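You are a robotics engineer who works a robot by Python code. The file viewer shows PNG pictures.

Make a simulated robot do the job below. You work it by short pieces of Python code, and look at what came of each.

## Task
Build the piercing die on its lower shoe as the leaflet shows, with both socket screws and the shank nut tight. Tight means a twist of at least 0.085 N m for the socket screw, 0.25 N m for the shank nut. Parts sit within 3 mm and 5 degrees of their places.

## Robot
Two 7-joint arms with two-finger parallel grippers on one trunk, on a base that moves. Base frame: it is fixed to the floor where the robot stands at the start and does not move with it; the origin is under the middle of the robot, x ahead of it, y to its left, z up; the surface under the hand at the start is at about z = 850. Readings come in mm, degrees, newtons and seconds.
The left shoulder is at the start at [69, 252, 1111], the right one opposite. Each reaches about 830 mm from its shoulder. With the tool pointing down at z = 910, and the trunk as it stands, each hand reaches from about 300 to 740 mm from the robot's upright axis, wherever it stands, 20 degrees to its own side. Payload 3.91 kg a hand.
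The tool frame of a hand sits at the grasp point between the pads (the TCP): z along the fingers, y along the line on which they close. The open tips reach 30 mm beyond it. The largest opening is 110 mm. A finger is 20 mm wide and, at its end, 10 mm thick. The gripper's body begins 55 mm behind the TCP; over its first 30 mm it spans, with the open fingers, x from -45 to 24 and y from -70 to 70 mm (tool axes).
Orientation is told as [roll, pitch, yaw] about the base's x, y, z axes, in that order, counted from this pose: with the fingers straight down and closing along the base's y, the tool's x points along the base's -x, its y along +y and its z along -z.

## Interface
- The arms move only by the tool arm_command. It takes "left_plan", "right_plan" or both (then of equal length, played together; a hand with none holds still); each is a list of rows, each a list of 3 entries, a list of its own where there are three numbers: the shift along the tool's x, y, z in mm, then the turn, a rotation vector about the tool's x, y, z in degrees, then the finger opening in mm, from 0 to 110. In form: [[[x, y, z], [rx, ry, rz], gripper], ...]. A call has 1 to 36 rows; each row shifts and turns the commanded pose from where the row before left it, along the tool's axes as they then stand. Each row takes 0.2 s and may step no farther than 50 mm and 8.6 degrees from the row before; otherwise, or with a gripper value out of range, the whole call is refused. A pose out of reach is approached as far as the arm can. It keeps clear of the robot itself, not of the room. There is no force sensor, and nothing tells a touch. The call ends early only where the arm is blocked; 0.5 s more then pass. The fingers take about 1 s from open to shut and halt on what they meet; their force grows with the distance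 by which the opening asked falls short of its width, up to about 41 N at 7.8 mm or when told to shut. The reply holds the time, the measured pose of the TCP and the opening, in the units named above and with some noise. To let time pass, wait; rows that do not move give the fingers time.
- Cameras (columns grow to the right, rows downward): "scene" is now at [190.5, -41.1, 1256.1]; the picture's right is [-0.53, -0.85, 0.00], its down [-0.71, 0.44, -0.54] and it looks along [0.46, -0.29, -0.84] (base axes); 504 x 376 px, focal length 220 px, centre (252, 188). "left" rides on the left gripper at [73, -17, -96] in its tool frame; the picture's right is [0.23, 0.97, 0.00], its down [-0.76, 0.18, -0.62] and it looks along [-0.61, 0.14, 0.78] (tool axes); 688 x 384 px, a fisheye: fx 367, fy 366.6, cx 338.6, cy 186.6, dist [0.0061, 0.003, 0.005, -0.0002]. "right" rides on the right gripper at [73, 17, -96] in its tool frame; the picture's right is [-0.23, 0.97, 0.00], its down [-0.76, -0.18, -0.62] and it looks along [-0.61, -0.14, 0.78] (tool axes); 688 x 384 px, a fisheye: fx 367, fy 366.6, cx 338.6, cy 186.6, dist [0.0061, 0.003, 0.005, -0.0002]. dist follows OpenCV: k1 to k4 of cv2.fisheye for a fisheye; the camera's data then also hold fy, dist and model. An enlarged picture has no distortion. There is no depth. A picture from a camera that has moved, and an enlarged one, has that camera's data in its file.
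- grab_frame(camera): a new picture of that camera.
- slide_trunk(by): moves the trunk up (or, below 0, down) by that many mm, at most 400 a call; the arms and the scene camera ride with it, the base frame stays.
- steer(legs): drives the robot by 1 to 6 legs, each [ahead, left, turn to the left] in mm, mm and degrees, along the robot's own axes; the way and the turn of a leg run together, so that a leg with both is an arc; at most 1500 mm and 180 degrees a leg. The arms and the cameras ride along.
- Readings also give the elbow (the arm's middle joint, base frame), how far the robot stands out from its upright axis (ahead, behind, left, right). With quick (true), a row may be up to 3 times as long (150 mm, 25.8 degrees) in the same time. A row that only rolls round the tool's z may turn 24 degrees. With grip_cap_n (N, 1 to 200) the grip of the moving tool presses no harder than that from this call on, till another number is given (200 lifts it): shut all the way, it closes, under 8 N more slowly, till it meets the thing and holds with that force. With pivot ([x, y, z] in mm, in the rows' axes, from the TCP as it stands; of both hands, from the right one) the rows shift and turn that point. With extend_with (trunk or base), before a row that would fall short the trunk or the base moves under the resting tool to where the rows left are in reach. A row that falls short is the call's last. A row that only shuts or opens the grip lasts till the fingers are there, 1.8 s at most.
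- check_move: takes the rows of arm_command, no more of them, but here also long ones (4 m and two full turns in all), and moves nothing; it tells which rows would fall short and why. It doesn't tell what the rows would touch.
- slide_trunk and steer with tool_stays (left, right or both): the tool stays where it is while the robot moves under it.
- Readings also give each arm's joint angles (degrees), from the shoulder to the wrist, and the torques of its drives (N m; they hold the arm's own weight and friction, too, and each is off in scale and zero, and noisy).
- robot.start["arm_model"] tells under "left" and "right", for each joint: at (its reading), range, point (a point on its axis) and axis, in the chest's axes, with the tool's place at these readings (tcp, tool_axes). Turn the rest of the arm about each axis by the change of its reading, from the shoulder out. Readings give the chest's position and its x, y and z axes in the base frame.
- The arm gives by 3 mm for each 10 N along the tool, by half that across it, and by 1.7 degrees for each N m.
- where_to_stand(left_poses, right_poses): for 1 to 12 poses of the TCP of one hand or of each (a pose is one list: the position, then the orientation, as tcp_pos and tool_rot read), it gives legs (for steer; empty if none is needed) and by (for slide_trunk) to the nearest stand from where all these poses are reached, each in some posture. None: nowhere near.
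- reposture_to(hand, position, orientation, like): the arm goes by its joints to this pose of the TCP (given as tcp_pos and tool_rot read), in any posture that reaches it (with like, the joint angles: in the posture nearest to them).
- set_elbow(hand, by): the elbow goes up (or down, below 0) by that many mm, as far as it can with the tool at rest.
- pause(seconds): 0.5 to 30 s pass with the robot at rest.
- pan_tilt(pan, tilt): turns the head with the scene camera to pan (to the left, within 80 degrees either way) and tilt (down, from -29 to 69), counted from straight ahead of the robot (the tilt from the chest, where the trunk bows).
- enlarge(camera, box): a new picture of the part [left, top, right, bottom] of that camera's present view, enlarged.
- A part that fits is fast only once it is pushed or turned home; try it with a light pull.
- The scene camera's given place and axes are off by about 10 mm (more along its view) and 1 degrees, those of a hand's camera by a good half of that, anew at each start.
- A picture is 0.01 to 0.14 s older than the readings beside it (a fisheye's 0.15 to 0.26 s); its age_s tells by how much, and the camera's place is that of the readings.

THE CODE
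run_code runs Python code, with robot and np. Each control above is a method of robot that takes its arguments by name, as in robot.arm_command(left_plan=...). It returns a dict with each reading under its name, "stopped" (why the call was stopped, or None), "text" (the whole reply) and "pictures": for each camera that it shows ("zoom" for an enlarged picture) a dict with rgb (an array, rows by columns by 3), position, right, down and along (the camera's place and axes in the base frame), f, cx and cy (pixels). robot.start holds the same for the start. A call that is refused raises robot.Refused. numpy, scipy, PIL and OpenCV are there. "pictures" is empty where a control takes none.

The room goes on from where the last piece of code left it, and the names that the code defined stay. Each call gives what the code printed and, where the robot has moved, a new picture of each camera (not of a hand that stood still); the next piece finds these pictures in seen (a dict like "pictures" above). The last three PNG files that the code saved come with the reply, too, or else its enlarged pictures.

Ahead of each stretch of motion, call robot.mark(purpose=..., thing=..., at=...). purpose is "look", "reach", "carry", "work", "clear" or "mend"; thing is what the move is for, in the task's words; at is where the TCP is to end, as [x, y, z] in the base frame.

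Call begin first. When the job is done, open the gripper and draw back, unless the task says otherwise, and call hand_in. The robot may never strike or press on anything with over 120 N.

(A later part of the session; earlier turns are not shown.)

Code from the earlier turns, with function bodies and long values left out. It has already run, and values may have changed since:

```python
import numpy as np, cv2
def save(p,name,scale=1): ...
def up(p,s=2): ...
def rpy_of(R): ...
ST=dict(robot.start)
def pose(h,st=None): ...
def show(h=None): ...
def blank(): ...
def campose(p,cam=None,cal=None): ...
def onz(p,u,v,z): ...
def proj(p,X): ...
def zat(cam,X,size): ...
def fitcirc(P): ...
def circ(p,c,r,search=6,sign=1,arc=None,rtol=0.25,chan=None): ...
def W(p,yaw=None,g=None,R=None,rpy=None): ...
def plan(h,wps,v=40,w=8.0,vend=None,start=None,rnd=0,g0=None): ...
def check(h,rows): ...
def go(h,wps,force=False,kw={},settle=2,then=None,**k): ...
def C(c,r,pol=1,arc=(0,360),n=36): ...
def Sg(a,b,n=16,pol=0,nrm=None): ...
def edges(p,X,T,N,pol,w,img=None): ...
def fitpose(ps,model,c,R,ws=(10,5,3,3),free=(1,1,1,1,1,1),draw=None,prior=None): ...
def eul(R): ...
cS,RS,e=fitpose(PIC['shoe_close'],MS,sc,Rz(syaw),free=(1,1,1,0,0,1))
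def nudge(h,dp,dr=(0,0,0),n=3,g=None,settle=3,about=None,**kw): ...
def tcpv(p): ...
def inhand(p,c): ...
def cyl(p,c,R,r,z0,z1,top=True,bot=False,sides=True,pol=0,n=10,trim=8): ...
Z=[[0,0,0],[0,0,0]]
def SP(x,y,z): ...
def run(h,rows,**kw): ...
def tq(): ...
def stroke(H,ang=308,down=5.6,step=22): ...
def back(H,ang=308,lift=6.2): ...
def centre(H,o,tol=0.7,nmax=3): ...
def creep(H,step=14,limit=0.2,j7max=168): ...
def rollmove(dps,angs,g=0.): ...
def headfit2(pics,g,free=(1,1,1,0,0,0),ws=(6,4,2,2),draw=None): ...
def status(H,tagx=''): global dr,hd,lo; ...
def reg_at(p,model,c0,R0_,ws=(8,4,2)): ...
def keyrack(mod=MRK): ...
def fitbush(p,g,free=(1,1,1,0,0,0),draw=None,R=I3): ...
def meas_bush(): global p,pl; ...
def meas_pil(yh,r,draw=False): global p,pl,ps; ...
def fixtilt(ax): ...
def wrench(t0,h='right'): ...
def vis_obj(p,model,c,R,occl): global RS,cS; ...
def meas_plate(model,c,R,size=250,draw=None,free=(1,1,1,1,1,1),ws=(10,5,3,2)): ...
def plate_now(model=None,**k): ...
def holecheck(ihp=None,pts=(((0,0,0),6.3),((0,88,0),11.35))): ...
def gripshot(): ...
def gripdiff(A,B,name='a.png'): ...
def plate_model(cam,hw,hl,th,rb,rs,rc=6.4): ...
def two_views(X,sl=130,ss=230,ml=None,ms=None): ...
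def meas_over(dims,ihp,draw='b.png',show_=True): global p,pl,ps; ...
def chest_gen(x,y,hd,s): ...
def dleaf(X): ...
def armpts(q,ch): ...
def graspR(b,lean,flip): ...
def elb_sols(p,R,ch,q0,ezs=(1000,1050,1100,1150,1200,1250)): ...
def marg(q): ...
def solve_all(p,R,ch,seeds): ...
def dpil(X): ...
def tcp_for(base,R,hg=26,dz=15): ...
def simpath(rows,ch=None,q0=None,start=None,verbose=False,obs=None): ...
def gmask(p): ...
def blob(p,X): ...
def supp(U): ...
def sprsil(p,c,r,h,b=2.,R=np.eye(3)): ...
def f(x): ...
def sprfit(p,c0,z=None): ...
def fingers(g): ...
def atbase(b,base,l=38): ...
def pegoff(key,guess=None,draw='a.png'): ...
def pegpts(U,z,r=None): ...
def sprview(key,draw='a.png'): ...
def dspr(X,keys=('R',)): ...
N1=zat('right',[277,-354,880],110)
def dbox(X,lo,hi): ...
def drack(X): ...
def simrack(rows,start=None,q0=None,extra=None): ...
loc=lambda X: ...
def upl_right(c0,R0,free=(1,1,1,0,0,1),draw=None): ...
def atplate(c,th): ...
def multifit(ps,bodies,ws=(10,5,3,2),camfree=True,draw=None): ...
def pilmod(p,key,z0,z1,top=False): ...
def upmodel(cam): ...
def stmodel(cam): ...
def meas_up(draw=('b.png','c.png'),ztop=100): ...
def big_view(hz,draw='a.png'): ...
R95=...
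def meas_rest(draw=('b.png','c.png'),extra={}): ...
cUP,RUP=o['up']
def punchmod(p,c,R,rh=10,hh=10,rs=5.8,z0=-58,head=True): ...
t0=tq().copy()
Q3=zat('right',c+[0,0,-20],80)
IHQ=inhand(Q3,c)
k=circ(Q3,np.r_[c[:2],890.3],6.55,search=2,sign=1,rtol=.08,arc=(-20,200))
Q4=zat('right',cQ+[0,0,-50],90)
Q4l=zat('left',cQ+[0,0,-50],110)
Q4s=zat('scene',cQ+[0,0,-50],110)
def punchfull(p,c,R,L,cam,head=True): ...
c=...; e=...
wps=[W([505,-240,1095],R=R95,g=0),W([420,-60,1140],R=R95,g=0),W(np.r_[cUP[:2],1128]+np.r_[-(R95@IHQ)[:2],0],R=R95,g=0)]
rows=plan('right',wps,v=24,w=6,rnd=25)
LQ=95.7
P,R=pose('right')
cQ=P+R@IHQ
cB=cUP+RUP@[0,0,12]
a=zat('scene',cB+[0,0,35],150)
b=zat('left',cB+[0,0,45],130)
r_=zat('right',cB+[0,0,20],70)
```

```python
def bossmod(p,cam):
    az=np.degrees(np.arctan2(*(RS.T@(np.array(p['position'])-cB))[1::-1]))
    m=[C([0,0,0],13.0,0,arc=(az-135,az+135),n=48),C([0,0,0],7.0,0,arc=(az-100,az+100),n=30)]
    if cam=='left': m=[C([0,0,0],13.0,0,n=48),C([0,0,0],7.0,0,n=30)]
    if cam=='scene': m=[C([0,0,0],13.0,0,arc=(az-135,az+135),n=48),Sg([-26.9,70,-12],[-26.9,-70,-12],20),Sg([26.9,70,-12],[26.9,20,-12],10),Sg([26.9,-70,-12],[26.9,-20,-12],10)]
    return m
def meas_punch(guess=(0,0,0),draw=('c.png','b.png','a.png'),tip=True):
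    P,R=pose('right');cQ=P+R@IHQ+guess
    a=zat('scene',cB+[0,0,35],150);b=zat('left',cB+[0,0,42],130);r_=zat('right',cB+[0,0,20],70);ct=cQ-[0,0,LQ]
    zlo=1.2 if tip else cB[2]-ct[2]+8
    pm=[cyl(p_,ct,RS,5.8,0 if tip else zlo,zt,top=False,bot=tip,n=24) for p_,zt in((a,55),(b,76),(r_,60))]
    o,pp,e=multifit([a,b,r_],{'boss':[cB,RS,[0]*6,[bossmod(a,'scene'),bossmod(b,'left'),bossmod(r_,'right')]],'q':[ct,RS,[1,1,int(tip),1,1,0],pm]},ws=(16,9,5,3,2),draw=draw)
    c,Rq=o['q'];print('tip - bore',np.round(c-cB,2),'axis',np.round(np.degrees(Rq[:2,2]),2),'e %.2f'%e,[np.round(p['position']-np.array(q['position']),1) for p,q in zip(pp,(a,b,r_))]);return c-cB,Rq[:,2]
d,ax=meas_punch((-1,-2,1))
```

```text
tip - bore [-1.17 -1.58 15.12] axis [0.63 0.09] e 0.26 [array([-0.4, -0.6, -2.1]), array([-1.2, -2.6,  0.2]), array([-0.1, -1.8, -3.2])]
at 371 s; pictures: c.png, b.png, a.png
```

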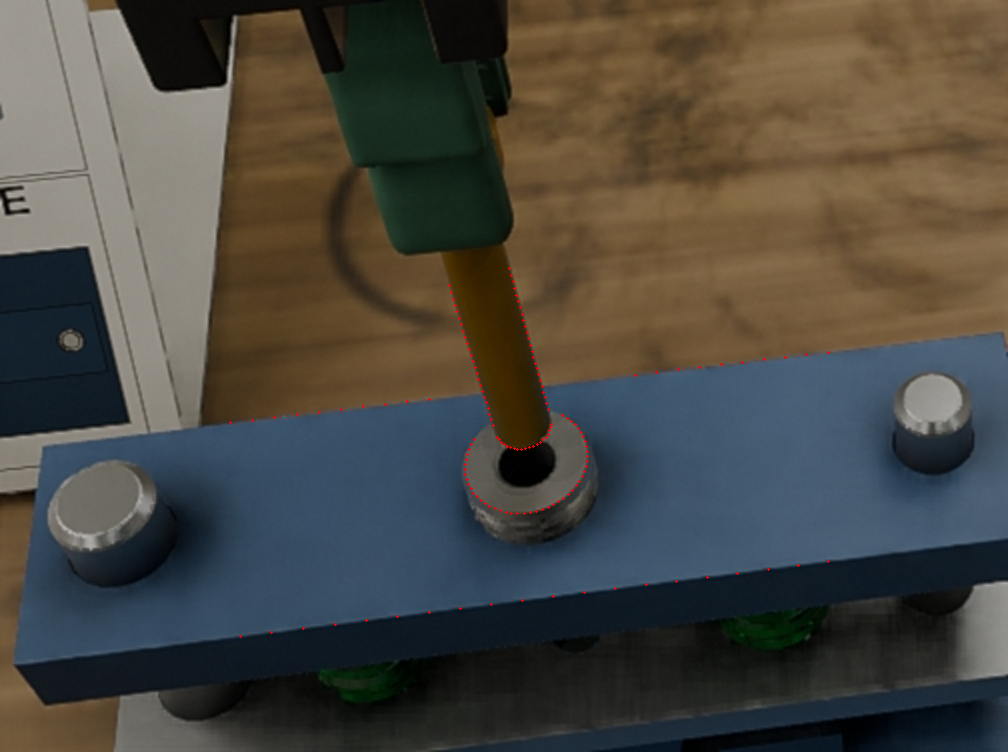

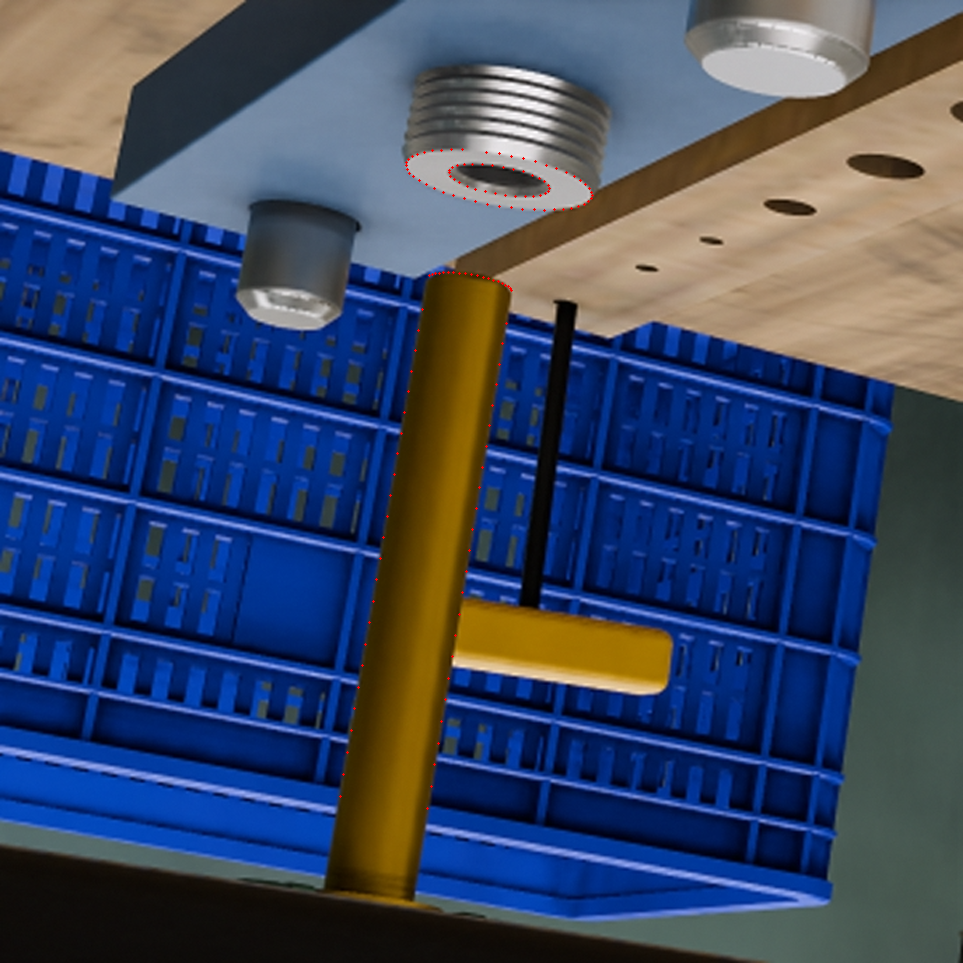

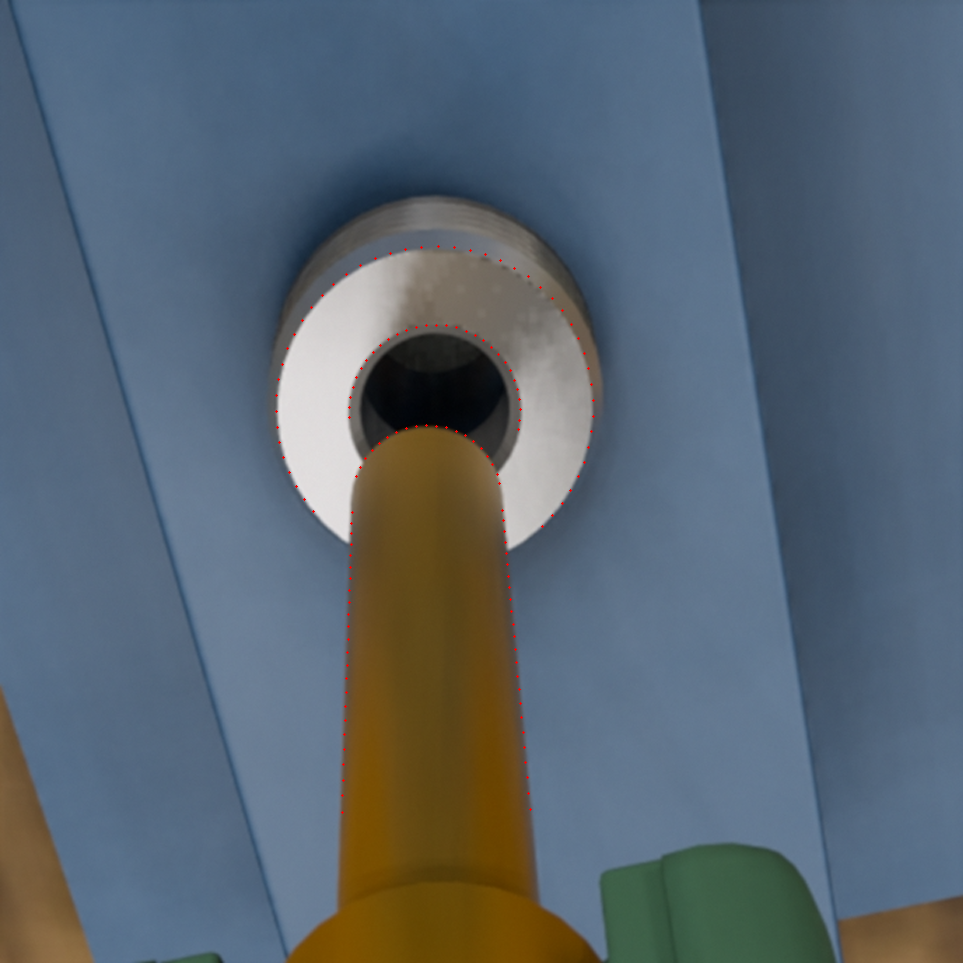

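```python
nudge('right',[1.0,1.4,-11],dr=[0,-0.35,0],n=3,settle=3,about=cB+d);show('right');t1=tq().copy()
d,ax=meas_punch((0,0,1),draw=('c.png','b.png','a.png'))
```

```text
right [378.1, 27.6, 1119.0] [0.4, 0.3, -95.0] g 19.0 q [115.3, 23.0, -89.5, 111.4, -78.7, 90.5, 14.8] tq [17.79, 0.23, 7.63, -1.13, 0.06, -0.05, -0.02]
t 372.2 base [0.7, -4.5, 11.2] chest [6.1, 1.6, 1238.9] [ 0.95  0.19 -0.24] stopped None
tip - bore [0.41 0.76 4.42] axis [-0.01 -0.24] e 0.26 [array([-0.5, -0.6, -2. ]), array([-1.1, -2.5,  0.2]), array([-0.5, -2.3, -1.7])]
at 372 s; pictures: scene, right, c.png, b.png, a.png
```

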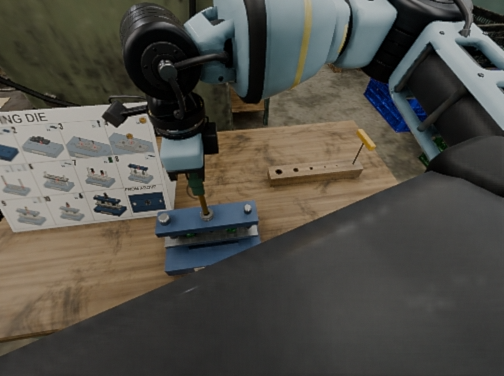

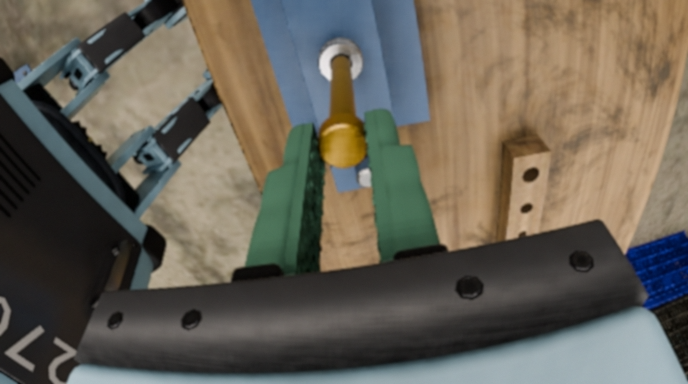

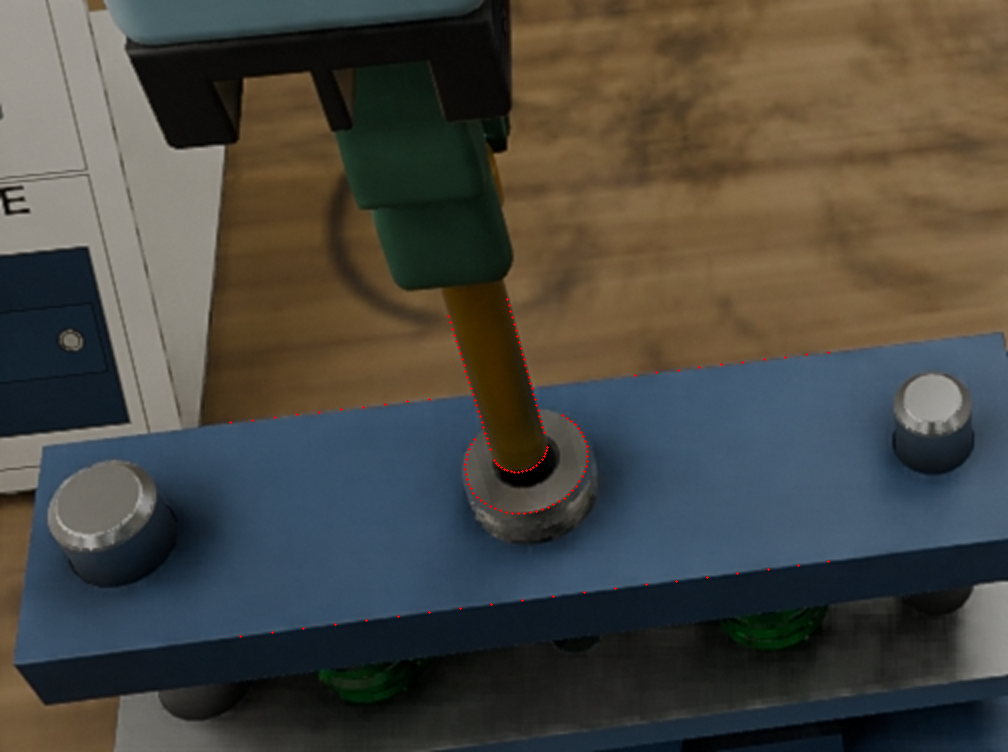

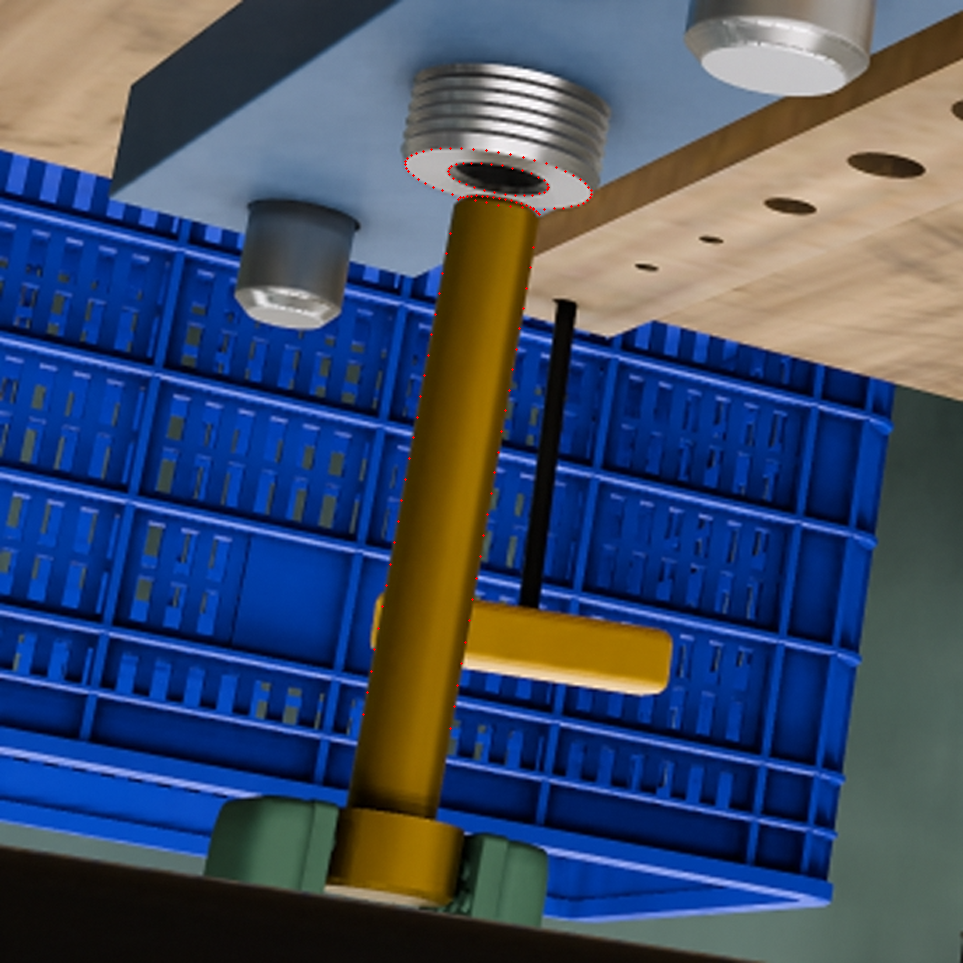

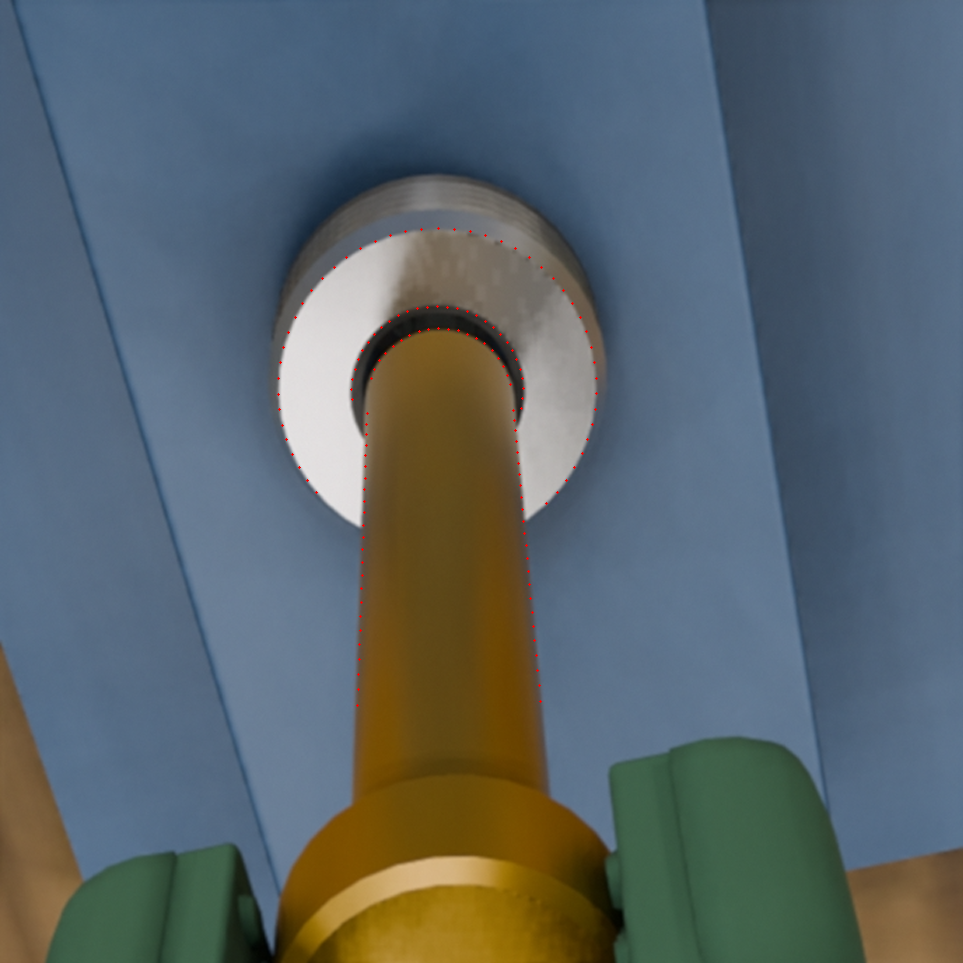

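```python
z0=pose('right')[0][2];GQ0=gripshot()
nudge('right',[-0.15,-0.35,-2],n=1,settle=0);ok=nudge('right',[0,0,-9],n=3,settle=1);w=wrench(t1);print(ok,pose('right')[0],np.round(w,1))
if ok and w[2]<4 and pose('right')[0][2]<z0-9:
    ok=nudge('right',[0,0,-25],n=4,settle=0);w=wrench(t1);print(ok,pose('right')[0],np.round(w,1))
    if ok and w[2]<5:
        ok=nudge('right',[0,0,-39],n=5,settle=2);w=wrench(t1);print(ok,pose('right')[0],np.round(w,1))
gripdiff(GQ0,gripshot(),'a.png')
save(zat('left',SP(0,0,70),130)['rgb'],'b.png');save(up(zat('scene',SP(0,0,70),130),2),'c.png')
```

```text
True [ 377.7   25.9 1107.5] [-1.   1.3  0.8 -0.1  0.2 -0. ]
True [ 378.7   26.7 1082.7] [ 1.3  1.2  0.5 -0.4  0.3  0. ]
True [ 378.2   26.6 1042.9] [ 0.3  2.5  0.6 -0.4  0.6  0. ]
at 376 s; pictures: scene, right, a.png, b.png, c.png
```

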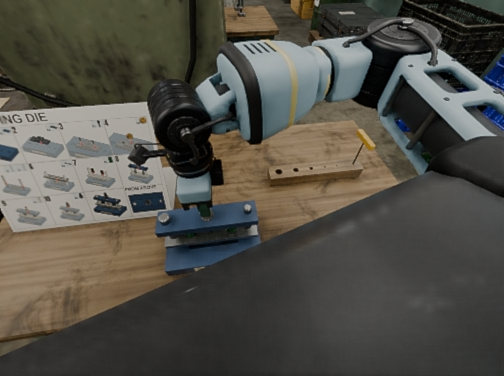

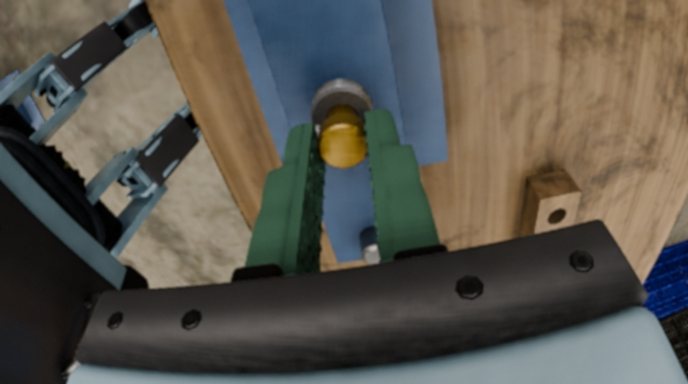

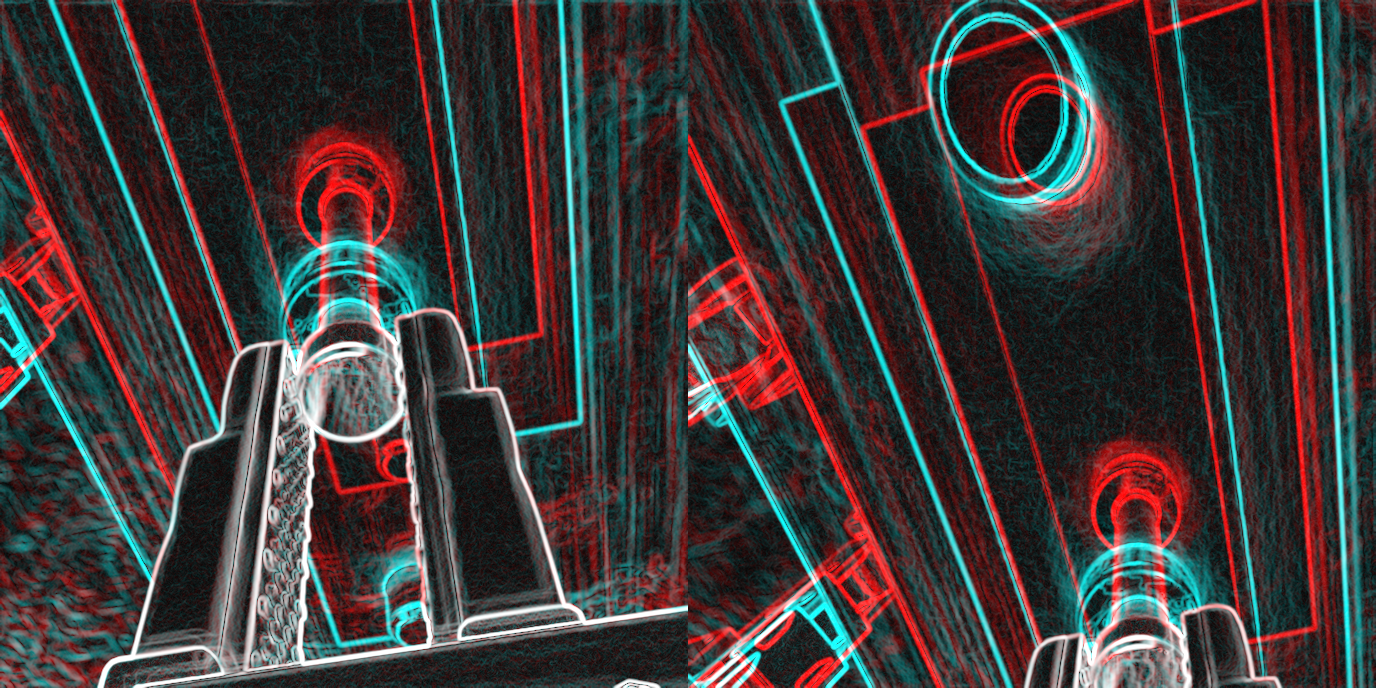

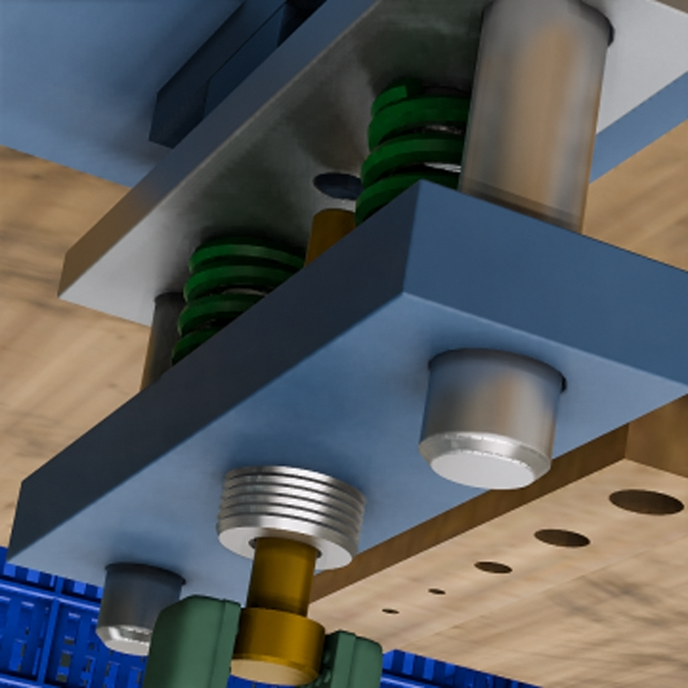

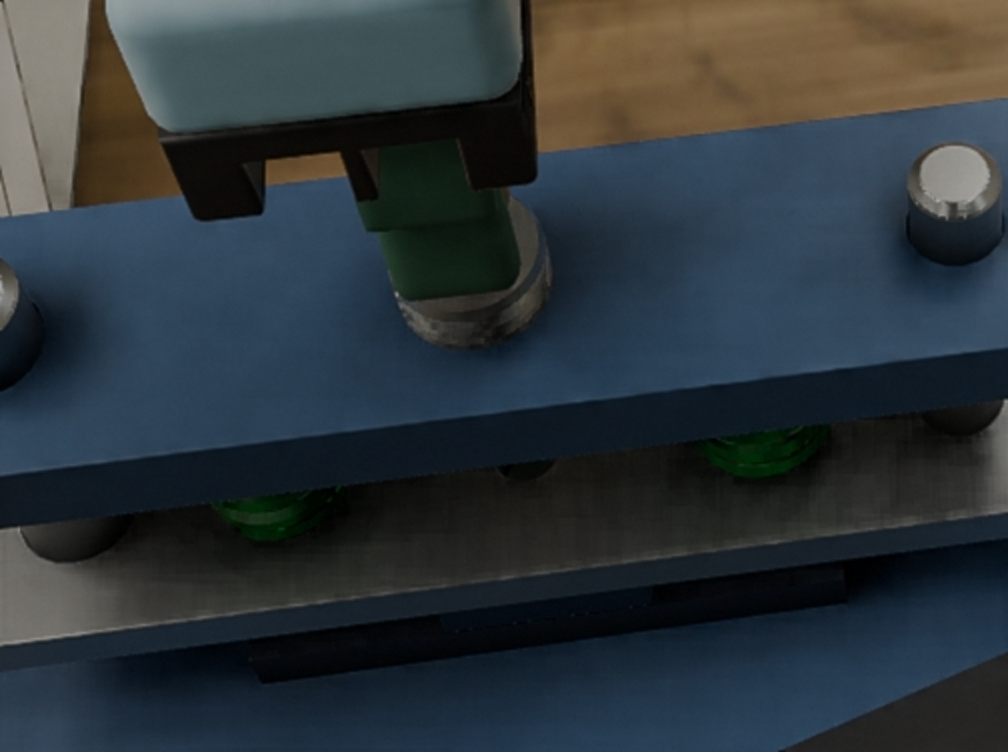

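```python
t1=tq().copy()
ok=nudge('right',[0,0,-10],n=3,settle=1);w=wrench(t1);print(ok,pose('right')[0],np.round(w,1))
for dz in(-3.5,-2,-1.5,-1.5):
    if w[2]>4 or not ok: break
    ok=nudge('right',[0,0,dz],n=1,settle=1);w=wrench(t1);print(ok,pose('right')[0],np.round(w,1))
save(zat('left',SP(0,0,70),130)['rgb'],'b.png');save(zat('left',cB,50)['rgb'],'c.png')
```

```text
True [ 377.7   27.4 1034.4] [-0.6 -0.5 -0.7  0.1 -0.   0. ]
True [ 378.2   27.4 1029.9] [ 0.7 -0.7 -0.1  0.4  0.2  0. ]
True [ 377.9   26.1 1029.7] [ 0.6 -0.2  1.2  0.1  0.3  0.1]
True [ 377.9   26.1 1029.7] [ 0.4 -1.7  4.6  0.4  0.1  0. ]
at 379 s; pictures: scene, right, b.png, c.png
```

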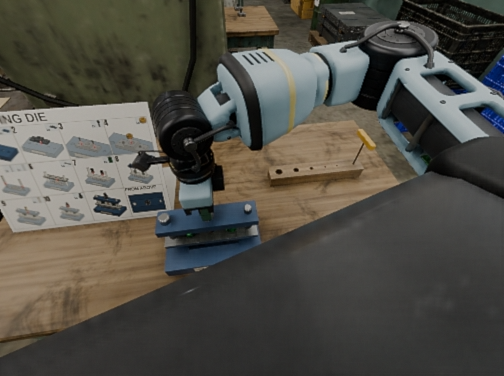

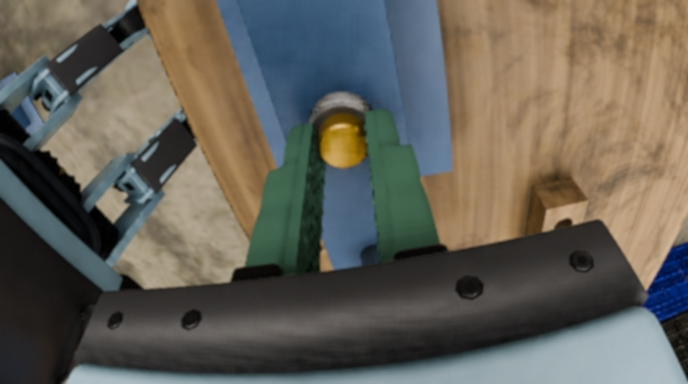

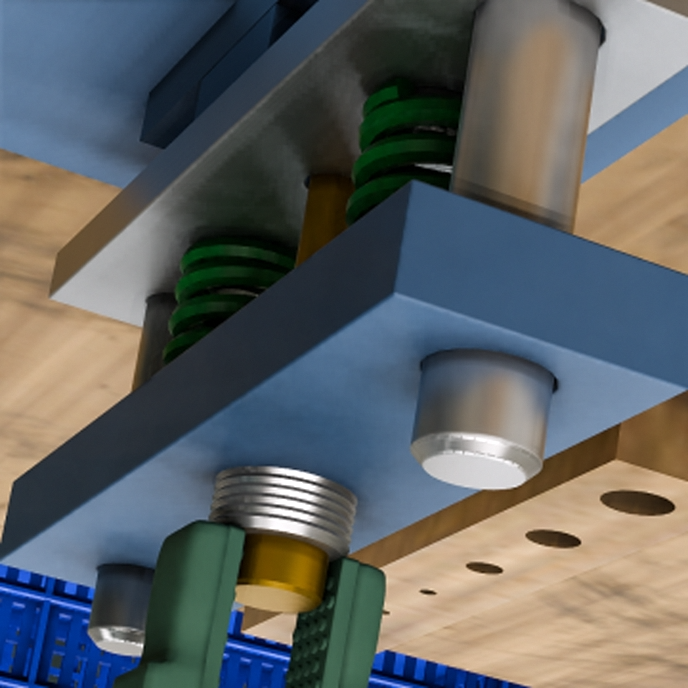

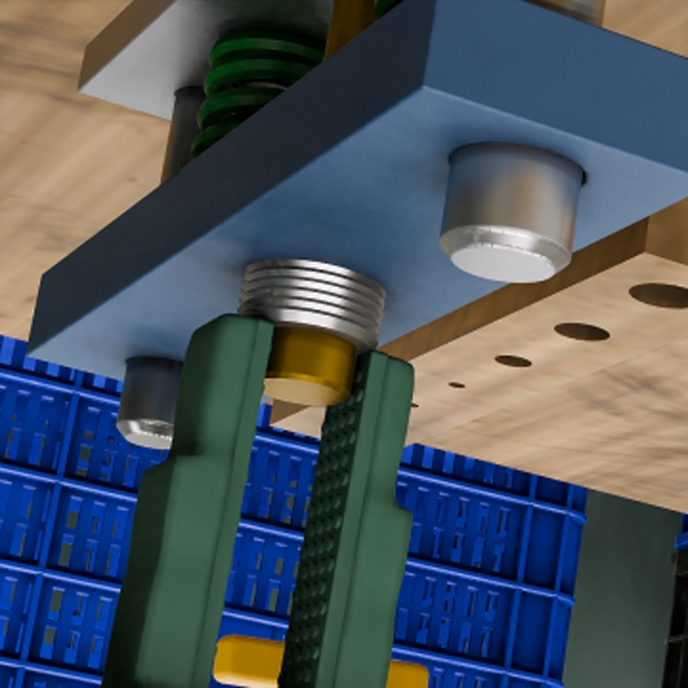

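```python
def nutmod(p,c,R,D,fing=False):
    r1,h1,r2,h2=D
    return cyl(p,c,R,r1,1.0,h1-1.8,top=False,bot=False,n=10)+cyl(p,c,R,r1,0,1,top=False,bot=True,sides=False)+cyl(p,c,R,r2,h1+10,h2-2,top=False,n=10)+[C([0,0,h2],r2-1.4,0,n=36)]
N2l=zat('left',[277,-354,880],110)
best=[]
def nutfit(x,ps):
    pass
# hand-picked start, then a free fit of the size
c0=np.array([277,-354,850.5]);print(onz(N1,338,456,905),onz(N1,338,456,900))
for h2 in(52,54,56,58):
    ct=onz(N1,338,456,850.5+h2);k=circ(N1,ct,10.6,search=2,sign=-1,rtol=.1);cb_=np.r_[k['c'][:2],850.5]
    X=np.array([onz(N1,u,v,850.5) for u,v in[(172,205),(215,164),(285,146),(345,166),(385,210)]]);cc,rr,res=fitcirc(X)
    print(h2,np.round(k['c'],1),round(k['r'],2),'base circle',np.round(cc,1),round(rr,1))
for h1 in(22,24,26):
    X=np.array([onz(N1,u,v,850.5+h1) for u,v in[(190,340),(215,283),(295,246),(370,265),(410,320),(205,390)]]);cc,rr,res=fitcirc(X);print(h1,np.round(cc,1),round(rr,1))
save(N2l['rgb'],'a.png')
```

```text
[ 274.75 -354.25  905.  ] [ 270.87 -356.58  900.  ]
52 [ 272.3 -355.5  902.5] 11.22 base circle [ 275.8 -352.9] 19.5
54 [ 273.9 -354.6  904.5] 11.13 base circle [ 275.8 -352.9] 19.5
56 [ 275.4 -353.7  906.5] 11.04 base circle [ 275.8 -352.9] 19.5
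58 [ 277.  -352.7  908.5] 10.96 base circle [ 275.8 -352.9] 19.5
22 [ 273.1 -354.5] 17.8
24 [ 274.5 -353.7] 17.7
26 [ 275.9 -352.9] 17.6
at 379 s; pictures: a.png
```

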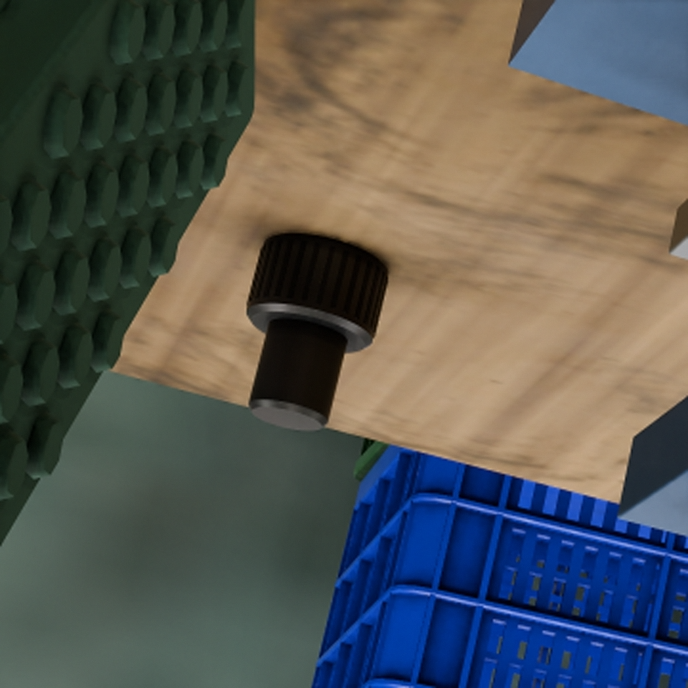

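```python
cN=np.array([275.8,-353,850.5]);P,R=pose('right')
wps=[W(P+[0,0,32],R=R,g=40),W([385,-110,1052],yaw=-65,g=56),W([345,-290,968],yaw=-18,g=62),W([296,-350,938],yaw=-5,g=62),W([279,-353,918],yaw=-5,g=60)]
rows=plan('right',wps,v=32,w=8,rnd=14,g0=34);q_,st_=simpath(rows,verbose=True);simrack(rows);print(check('right',rows))
rows2=plan('right',[W(cN+[0,0,34],yaw=-5,g=50)],v=14,start=st_,g0=60);simpath(rows2,q0=q_,start=st_,verbose=True);print(check('right',rows+rows2));blank()
```

```text
[ 378.   26. 1045.] [109.  23. -96. 113. -87.  85.  16.] [ 405. -282. 1260.] [  1. 189.  71. 164.  30.]
[ 379.   12. 1061.] [111.  26. -94. 115. -85.  86.  12.] [ 402. -297. 1268.] [  1. 201.  62. 180.  29.]
[ 380.  -20. 1058.] [111.  31. -95. 119. -86.  86.   3.] [ 396. -328. 1266.] [  1. 213.  34. 178.  25.]
[ 382.  -51. 1056.] [111.  37. -95. 122. -86.  86.  -6.] [ 386. -360. 1263.] [  1. 228.  23. 176.  22.]
[ 383.  -81. 1054.] [110.  43. -95. 125. -87.  87. -15.] [ 373. -390. 1260.] [  1. 244.  26. 174.  19.]
[ 384. -112. 1050.] [110.  48. -96. 128. -87.  87. -25.] [ 357. -419. 1257.] [  1. 263.  42. 170.  16.]
[ 378. -140. 1038.] [109.  54. -97. 131. -89.  86. -34.] [ 339. -445. 1249.] [  1. 283.  53. 158.  13.]
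[ 372. -168. 1025.] [108.  59. -98. 134. -92.  85. -45.] [ 319. -470. 1242.] [  1. 305.  71. 145.  10.]
[ 366. -195. 1012.] [ 107.   65. -100.  136.  -94.   84.  -55.] [ 295. -494. 1236.] [  1. 327.  90. 132.   8.]
[ 360. -222. 1000.] [ 106.   71. -101.  137.  -97.   83.  -66.] [ 269. -514. 1231.] [  1. 351.  98. 119.   7.]
[ 354. -250.  987.] [ 104.   77. -103.  138.  -99.   82.  -78.] [ 240. -533. 1227.] [  1. 376. 115. 106.   6.]
[ 348. -278.  974.] [ 103.   82. -105.  138. -102.   80.  -90.] [ 210. -548. 1224.] [  1. 398. 139.  93.   6.]
[ 335. -303.  962.] [ 102.   88. -106.  139. -104.   78. -100.] [ 179. -560. 1223.] [  1. 419. 166.  81.   5.]
[ 316. -325.  951.] [ 100.   94. -108.  141. -107.   76. -109.] [ 146. -569. 1223.] [  1. 442. 192.  70.   3.]
[ 298. -346.  938.] [  98.   99. -110.  142. -110.   74. -118.] [ 113. -574. 1225.] [  1. 464. 213.  58.   2.]
[ 285. -352.  925.] [  96.  101. -112.  142. -114.   71. -119.] [ 103. -575. 1226.] [  1. 472. 220.  45.   2.]
[ 279. -353.  918.] [  95.  101. -114.  142. -115.   70. -118.] [ 101. -575. 1227.] [  1. 474. 222.  38.   2.]
rows 17 ok True leaf 189 pil 23 table 38 margin 2 q [  95.  101. -114.  142. -115.   70. -118.]
arm/body/fingers/(load rack, load pillars) [175. 146. 134.] [13 12  9]
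every row is in reach
[ 278. -353.  907.] [  94.  100. -115.  142. -117.   68. -117.] [ 106. -575. 1225.] [  1. 472. 222.  26.   2.]
[ 277. -353.  896.] [  93.   99. -117.  141. -119.   66. -116.] [ 112. -574. 1224.] [  1. 470. 222.  15.   3.]
[ 276. -353.  884.] [  92.   98. -118.  139. -121.   64. -115.] [ 118. -573. 1223.] [  1. 469. 223.   4.   5.]
rows 3 ok True leaf 469 pil 222 table 4 margin 2 q [  92.   98. -118.  139. -121.   64. -115.]
every row is in reach
at 379 s; pictures: scene, z.png
```

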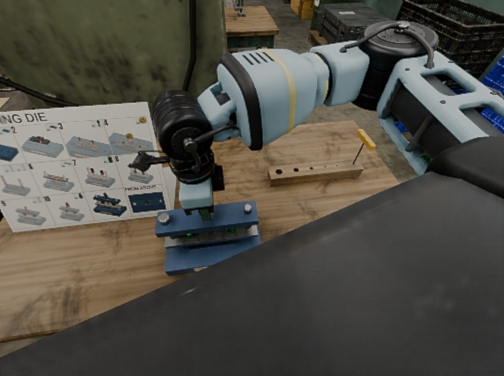

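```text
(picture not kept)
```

```python
robot.mark(purpose="clear",thing="punch",at=[378,26,1062])
run('right',[[[0,0,-2.5],[0,0,0],0.],Z+[34.],Z+[34.]]);show('right')
if ST['right_grip_width']>31:
    robot.mark(purpose="reach",thing="shank nut",at=[276,-353,885])
    go('right',wps,v=32,w=8,rnd=14,settle=3);show('right')
    N3=zat('right',cN+[0,0,28],85);save(N3['rgb'],'a.png')
    Bl=zat('left',cB,70);Bs=zat('scene',cB,90);save(Bl['rgb'],'b.png');save(up(Bs,2),'c.png')
```

```text
right [379.5, 26.7, 1029.1] [0.2, 0.4, -94.9] g 33.7 q [107.9, 23.0, -96.8, 112.8, -88.8, 83.4, 15.8] tq [17.62, -0.57, 7.29, 0.29, 0.03, -0.06, 0.04]
t 379.8 base [0.7, -4.5, 11.2] chest [7.3, 1.4, 1238.1] [ 0.95  0.19 -0.24] stopped None
right [277.6, -352.5, 919.7] [-0.6, -0.2, -5.0] g 59.8 q [91.3, 101.8, -109.2, 143.8, -115.8, 69.8, -117.3] tq [3.41, 2.86, 4.85, 2.75, 0.13, 0.05, 0.03]
t 383.9 base [0.7, -4.5, 11.2] chest [9.5, 1.8, 1235.1] [ 0.95  0.19 -0.25] stopped None
at 384 s; pictures: scene, right, a.png, b.png, c.png
```

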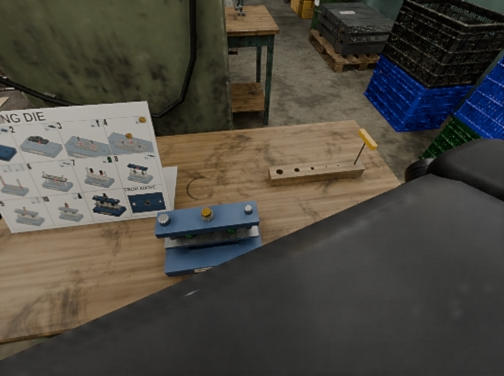

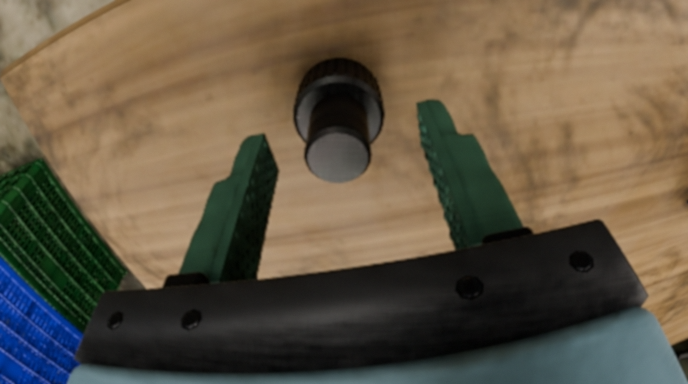

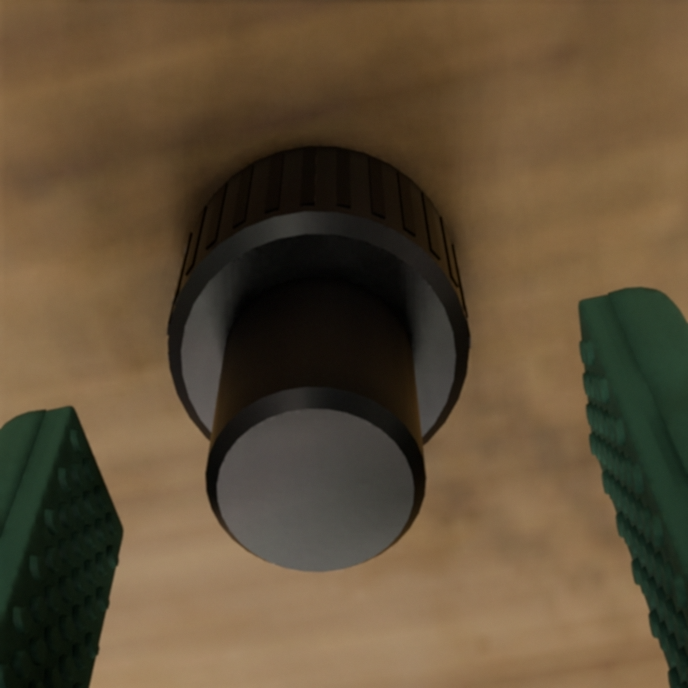

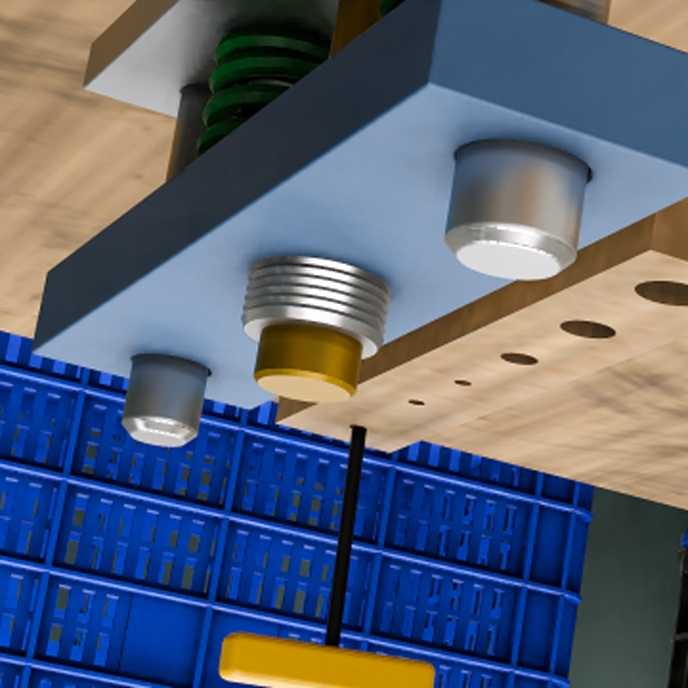

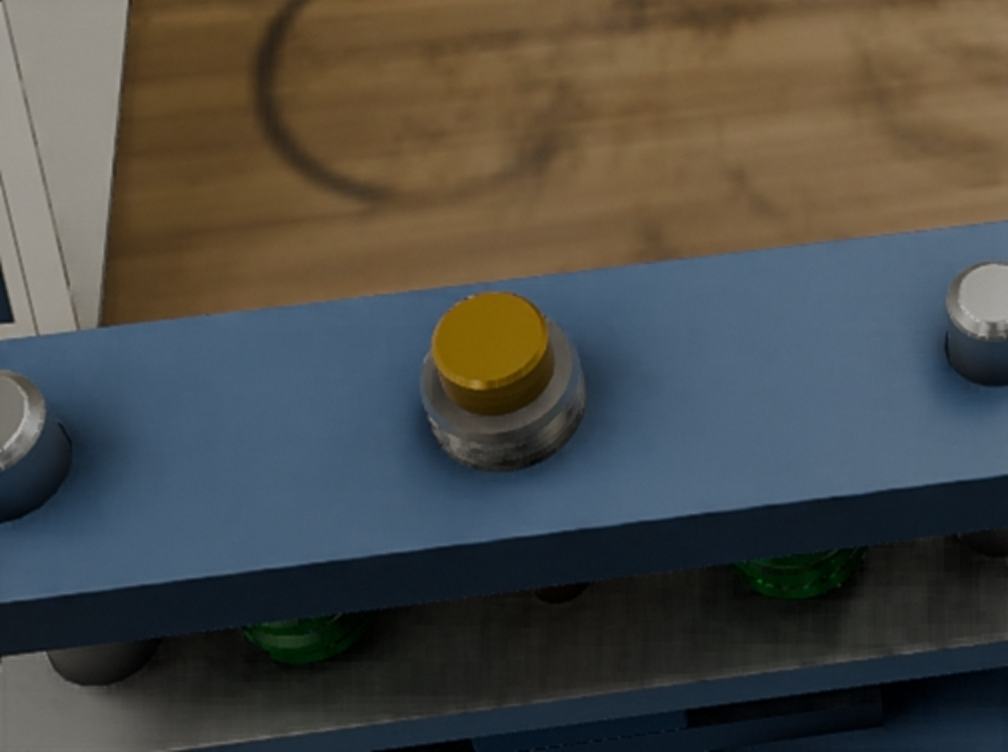

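```python
DN=[19.5,26,12.5,56.3]
def nutmod(p,c,R,D=None,cam='right',base=True):
    r1,h1,r2,h2=D or DN;o=R.T@(campose(p)[0]-c);az=np.degrees(np.arctan2(o[1],o[0]))
    m=[C([0,0,h2],r2-1.5,0,n=40),C([0,0,h1],r1-1.8,0,arc=(az+35,az+120),n=12),C([0,0,h1],r1-1.8,0,arc=(az-120,az-35),n=12)]
    if base: m+=[C([0,0,0],r1,0,arc=(az-45,az+45),n=20)]
    return m
k=circ(N3,onz(N3,316,489,906.8),11,search=1.5,sign=-1,rtol=.08);print(k['c'],k['r'])
c0=np.r_[k['c'][:2],850.5]
c,Rn,e=fitpose(N3,nutmod(N3,c0,np.eye(3)),c0,np.eye(3),ws=(8,4,2),free=(1,1,1,0,0,0),draw='a.png');print(c,e,tcpv(N3)[0],rpy_of(tcpv(N3)[1]))
for m in nutmod(N3,c,Rn):
    U,n,ok=edges(N3,c+m['X'],m['T'],m['N'],0,6);print(np.round(((U-proj(N3,c+m['X']))*n).sum(1)[::3],1))
cN=c
```

```text
[ 276.94 -354.43  906.8 ] 10.967440875565584
[ 276.39 -354.25  851.54] 0.5578805150476034 [ 278.56 -352.31  919.77] [-0.54 -0.3  -4.97]
[-2.   0.3  4.1 -0.6  0.   0.2 -0.1  0.2 -0.3 -0.5  3.9  0.3 -1.9 -2.3]
[-1.6  0.3  1.   1.9]
[2.1 1.5 1.  0. ]
[ 0.3 -0.1 -0.1 -0.  -0.2  0.1  0.5]
at 384 s; pictures: a.png
```

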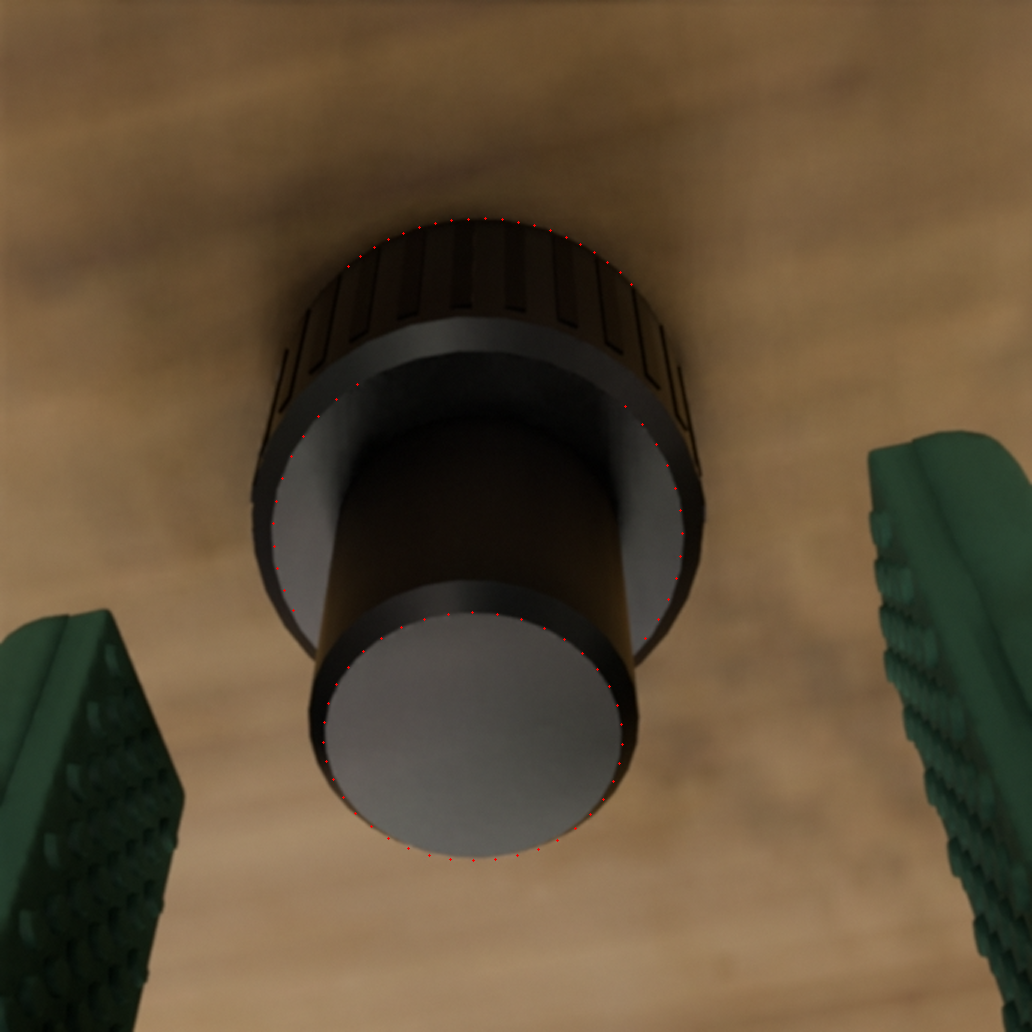

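```python
nudge('right',[-2.1,-1.6,-32.5],n=4,g=50,settle=3);show('right')
def nut_right(c0,R0=np.eye(3),free=(1,1,1,0,0,0),draw=None,base=True):
    p=zat('right',c0+[0,0,30],85);c,Rn,e=fitpose(p,nutmod(p,c0,R0,base=base),c0,R0,ws=(16,8,4,2),free=free,draw=draw);Pv,Rv=tcpv(p);return c,Rn,e,Rv.T@(c-Pv),Rv.T@Rn[:,2]
c,Rn,e,ih,iax=nut_right(cN,draw='a.png');print(c,e,ih,iax)
```

```text
right [274.4, -354.0, 888.4] [-0.6, -0.2, -5.0] g 50.0 q [87.8, 98.8, -112.9, 140.7, -121.4, 64.6, -114.7] tq [3.3, 3.93, 4.53, 3.19, 0.09, 0.03, -0.02]
t 385.4 base [0.7, -4.5, 11.2] chest [9.4, 1.8, 1235.1] [ 0.95  0.19 -0.25] stopped None
[ 276.7  -354.4   851.29] 0.5804004172993128 [ 0.11  0.2  37.58] [-0.01 -0.01 -1.  ]
at 385 s; pictures: scene, right, a.png
```

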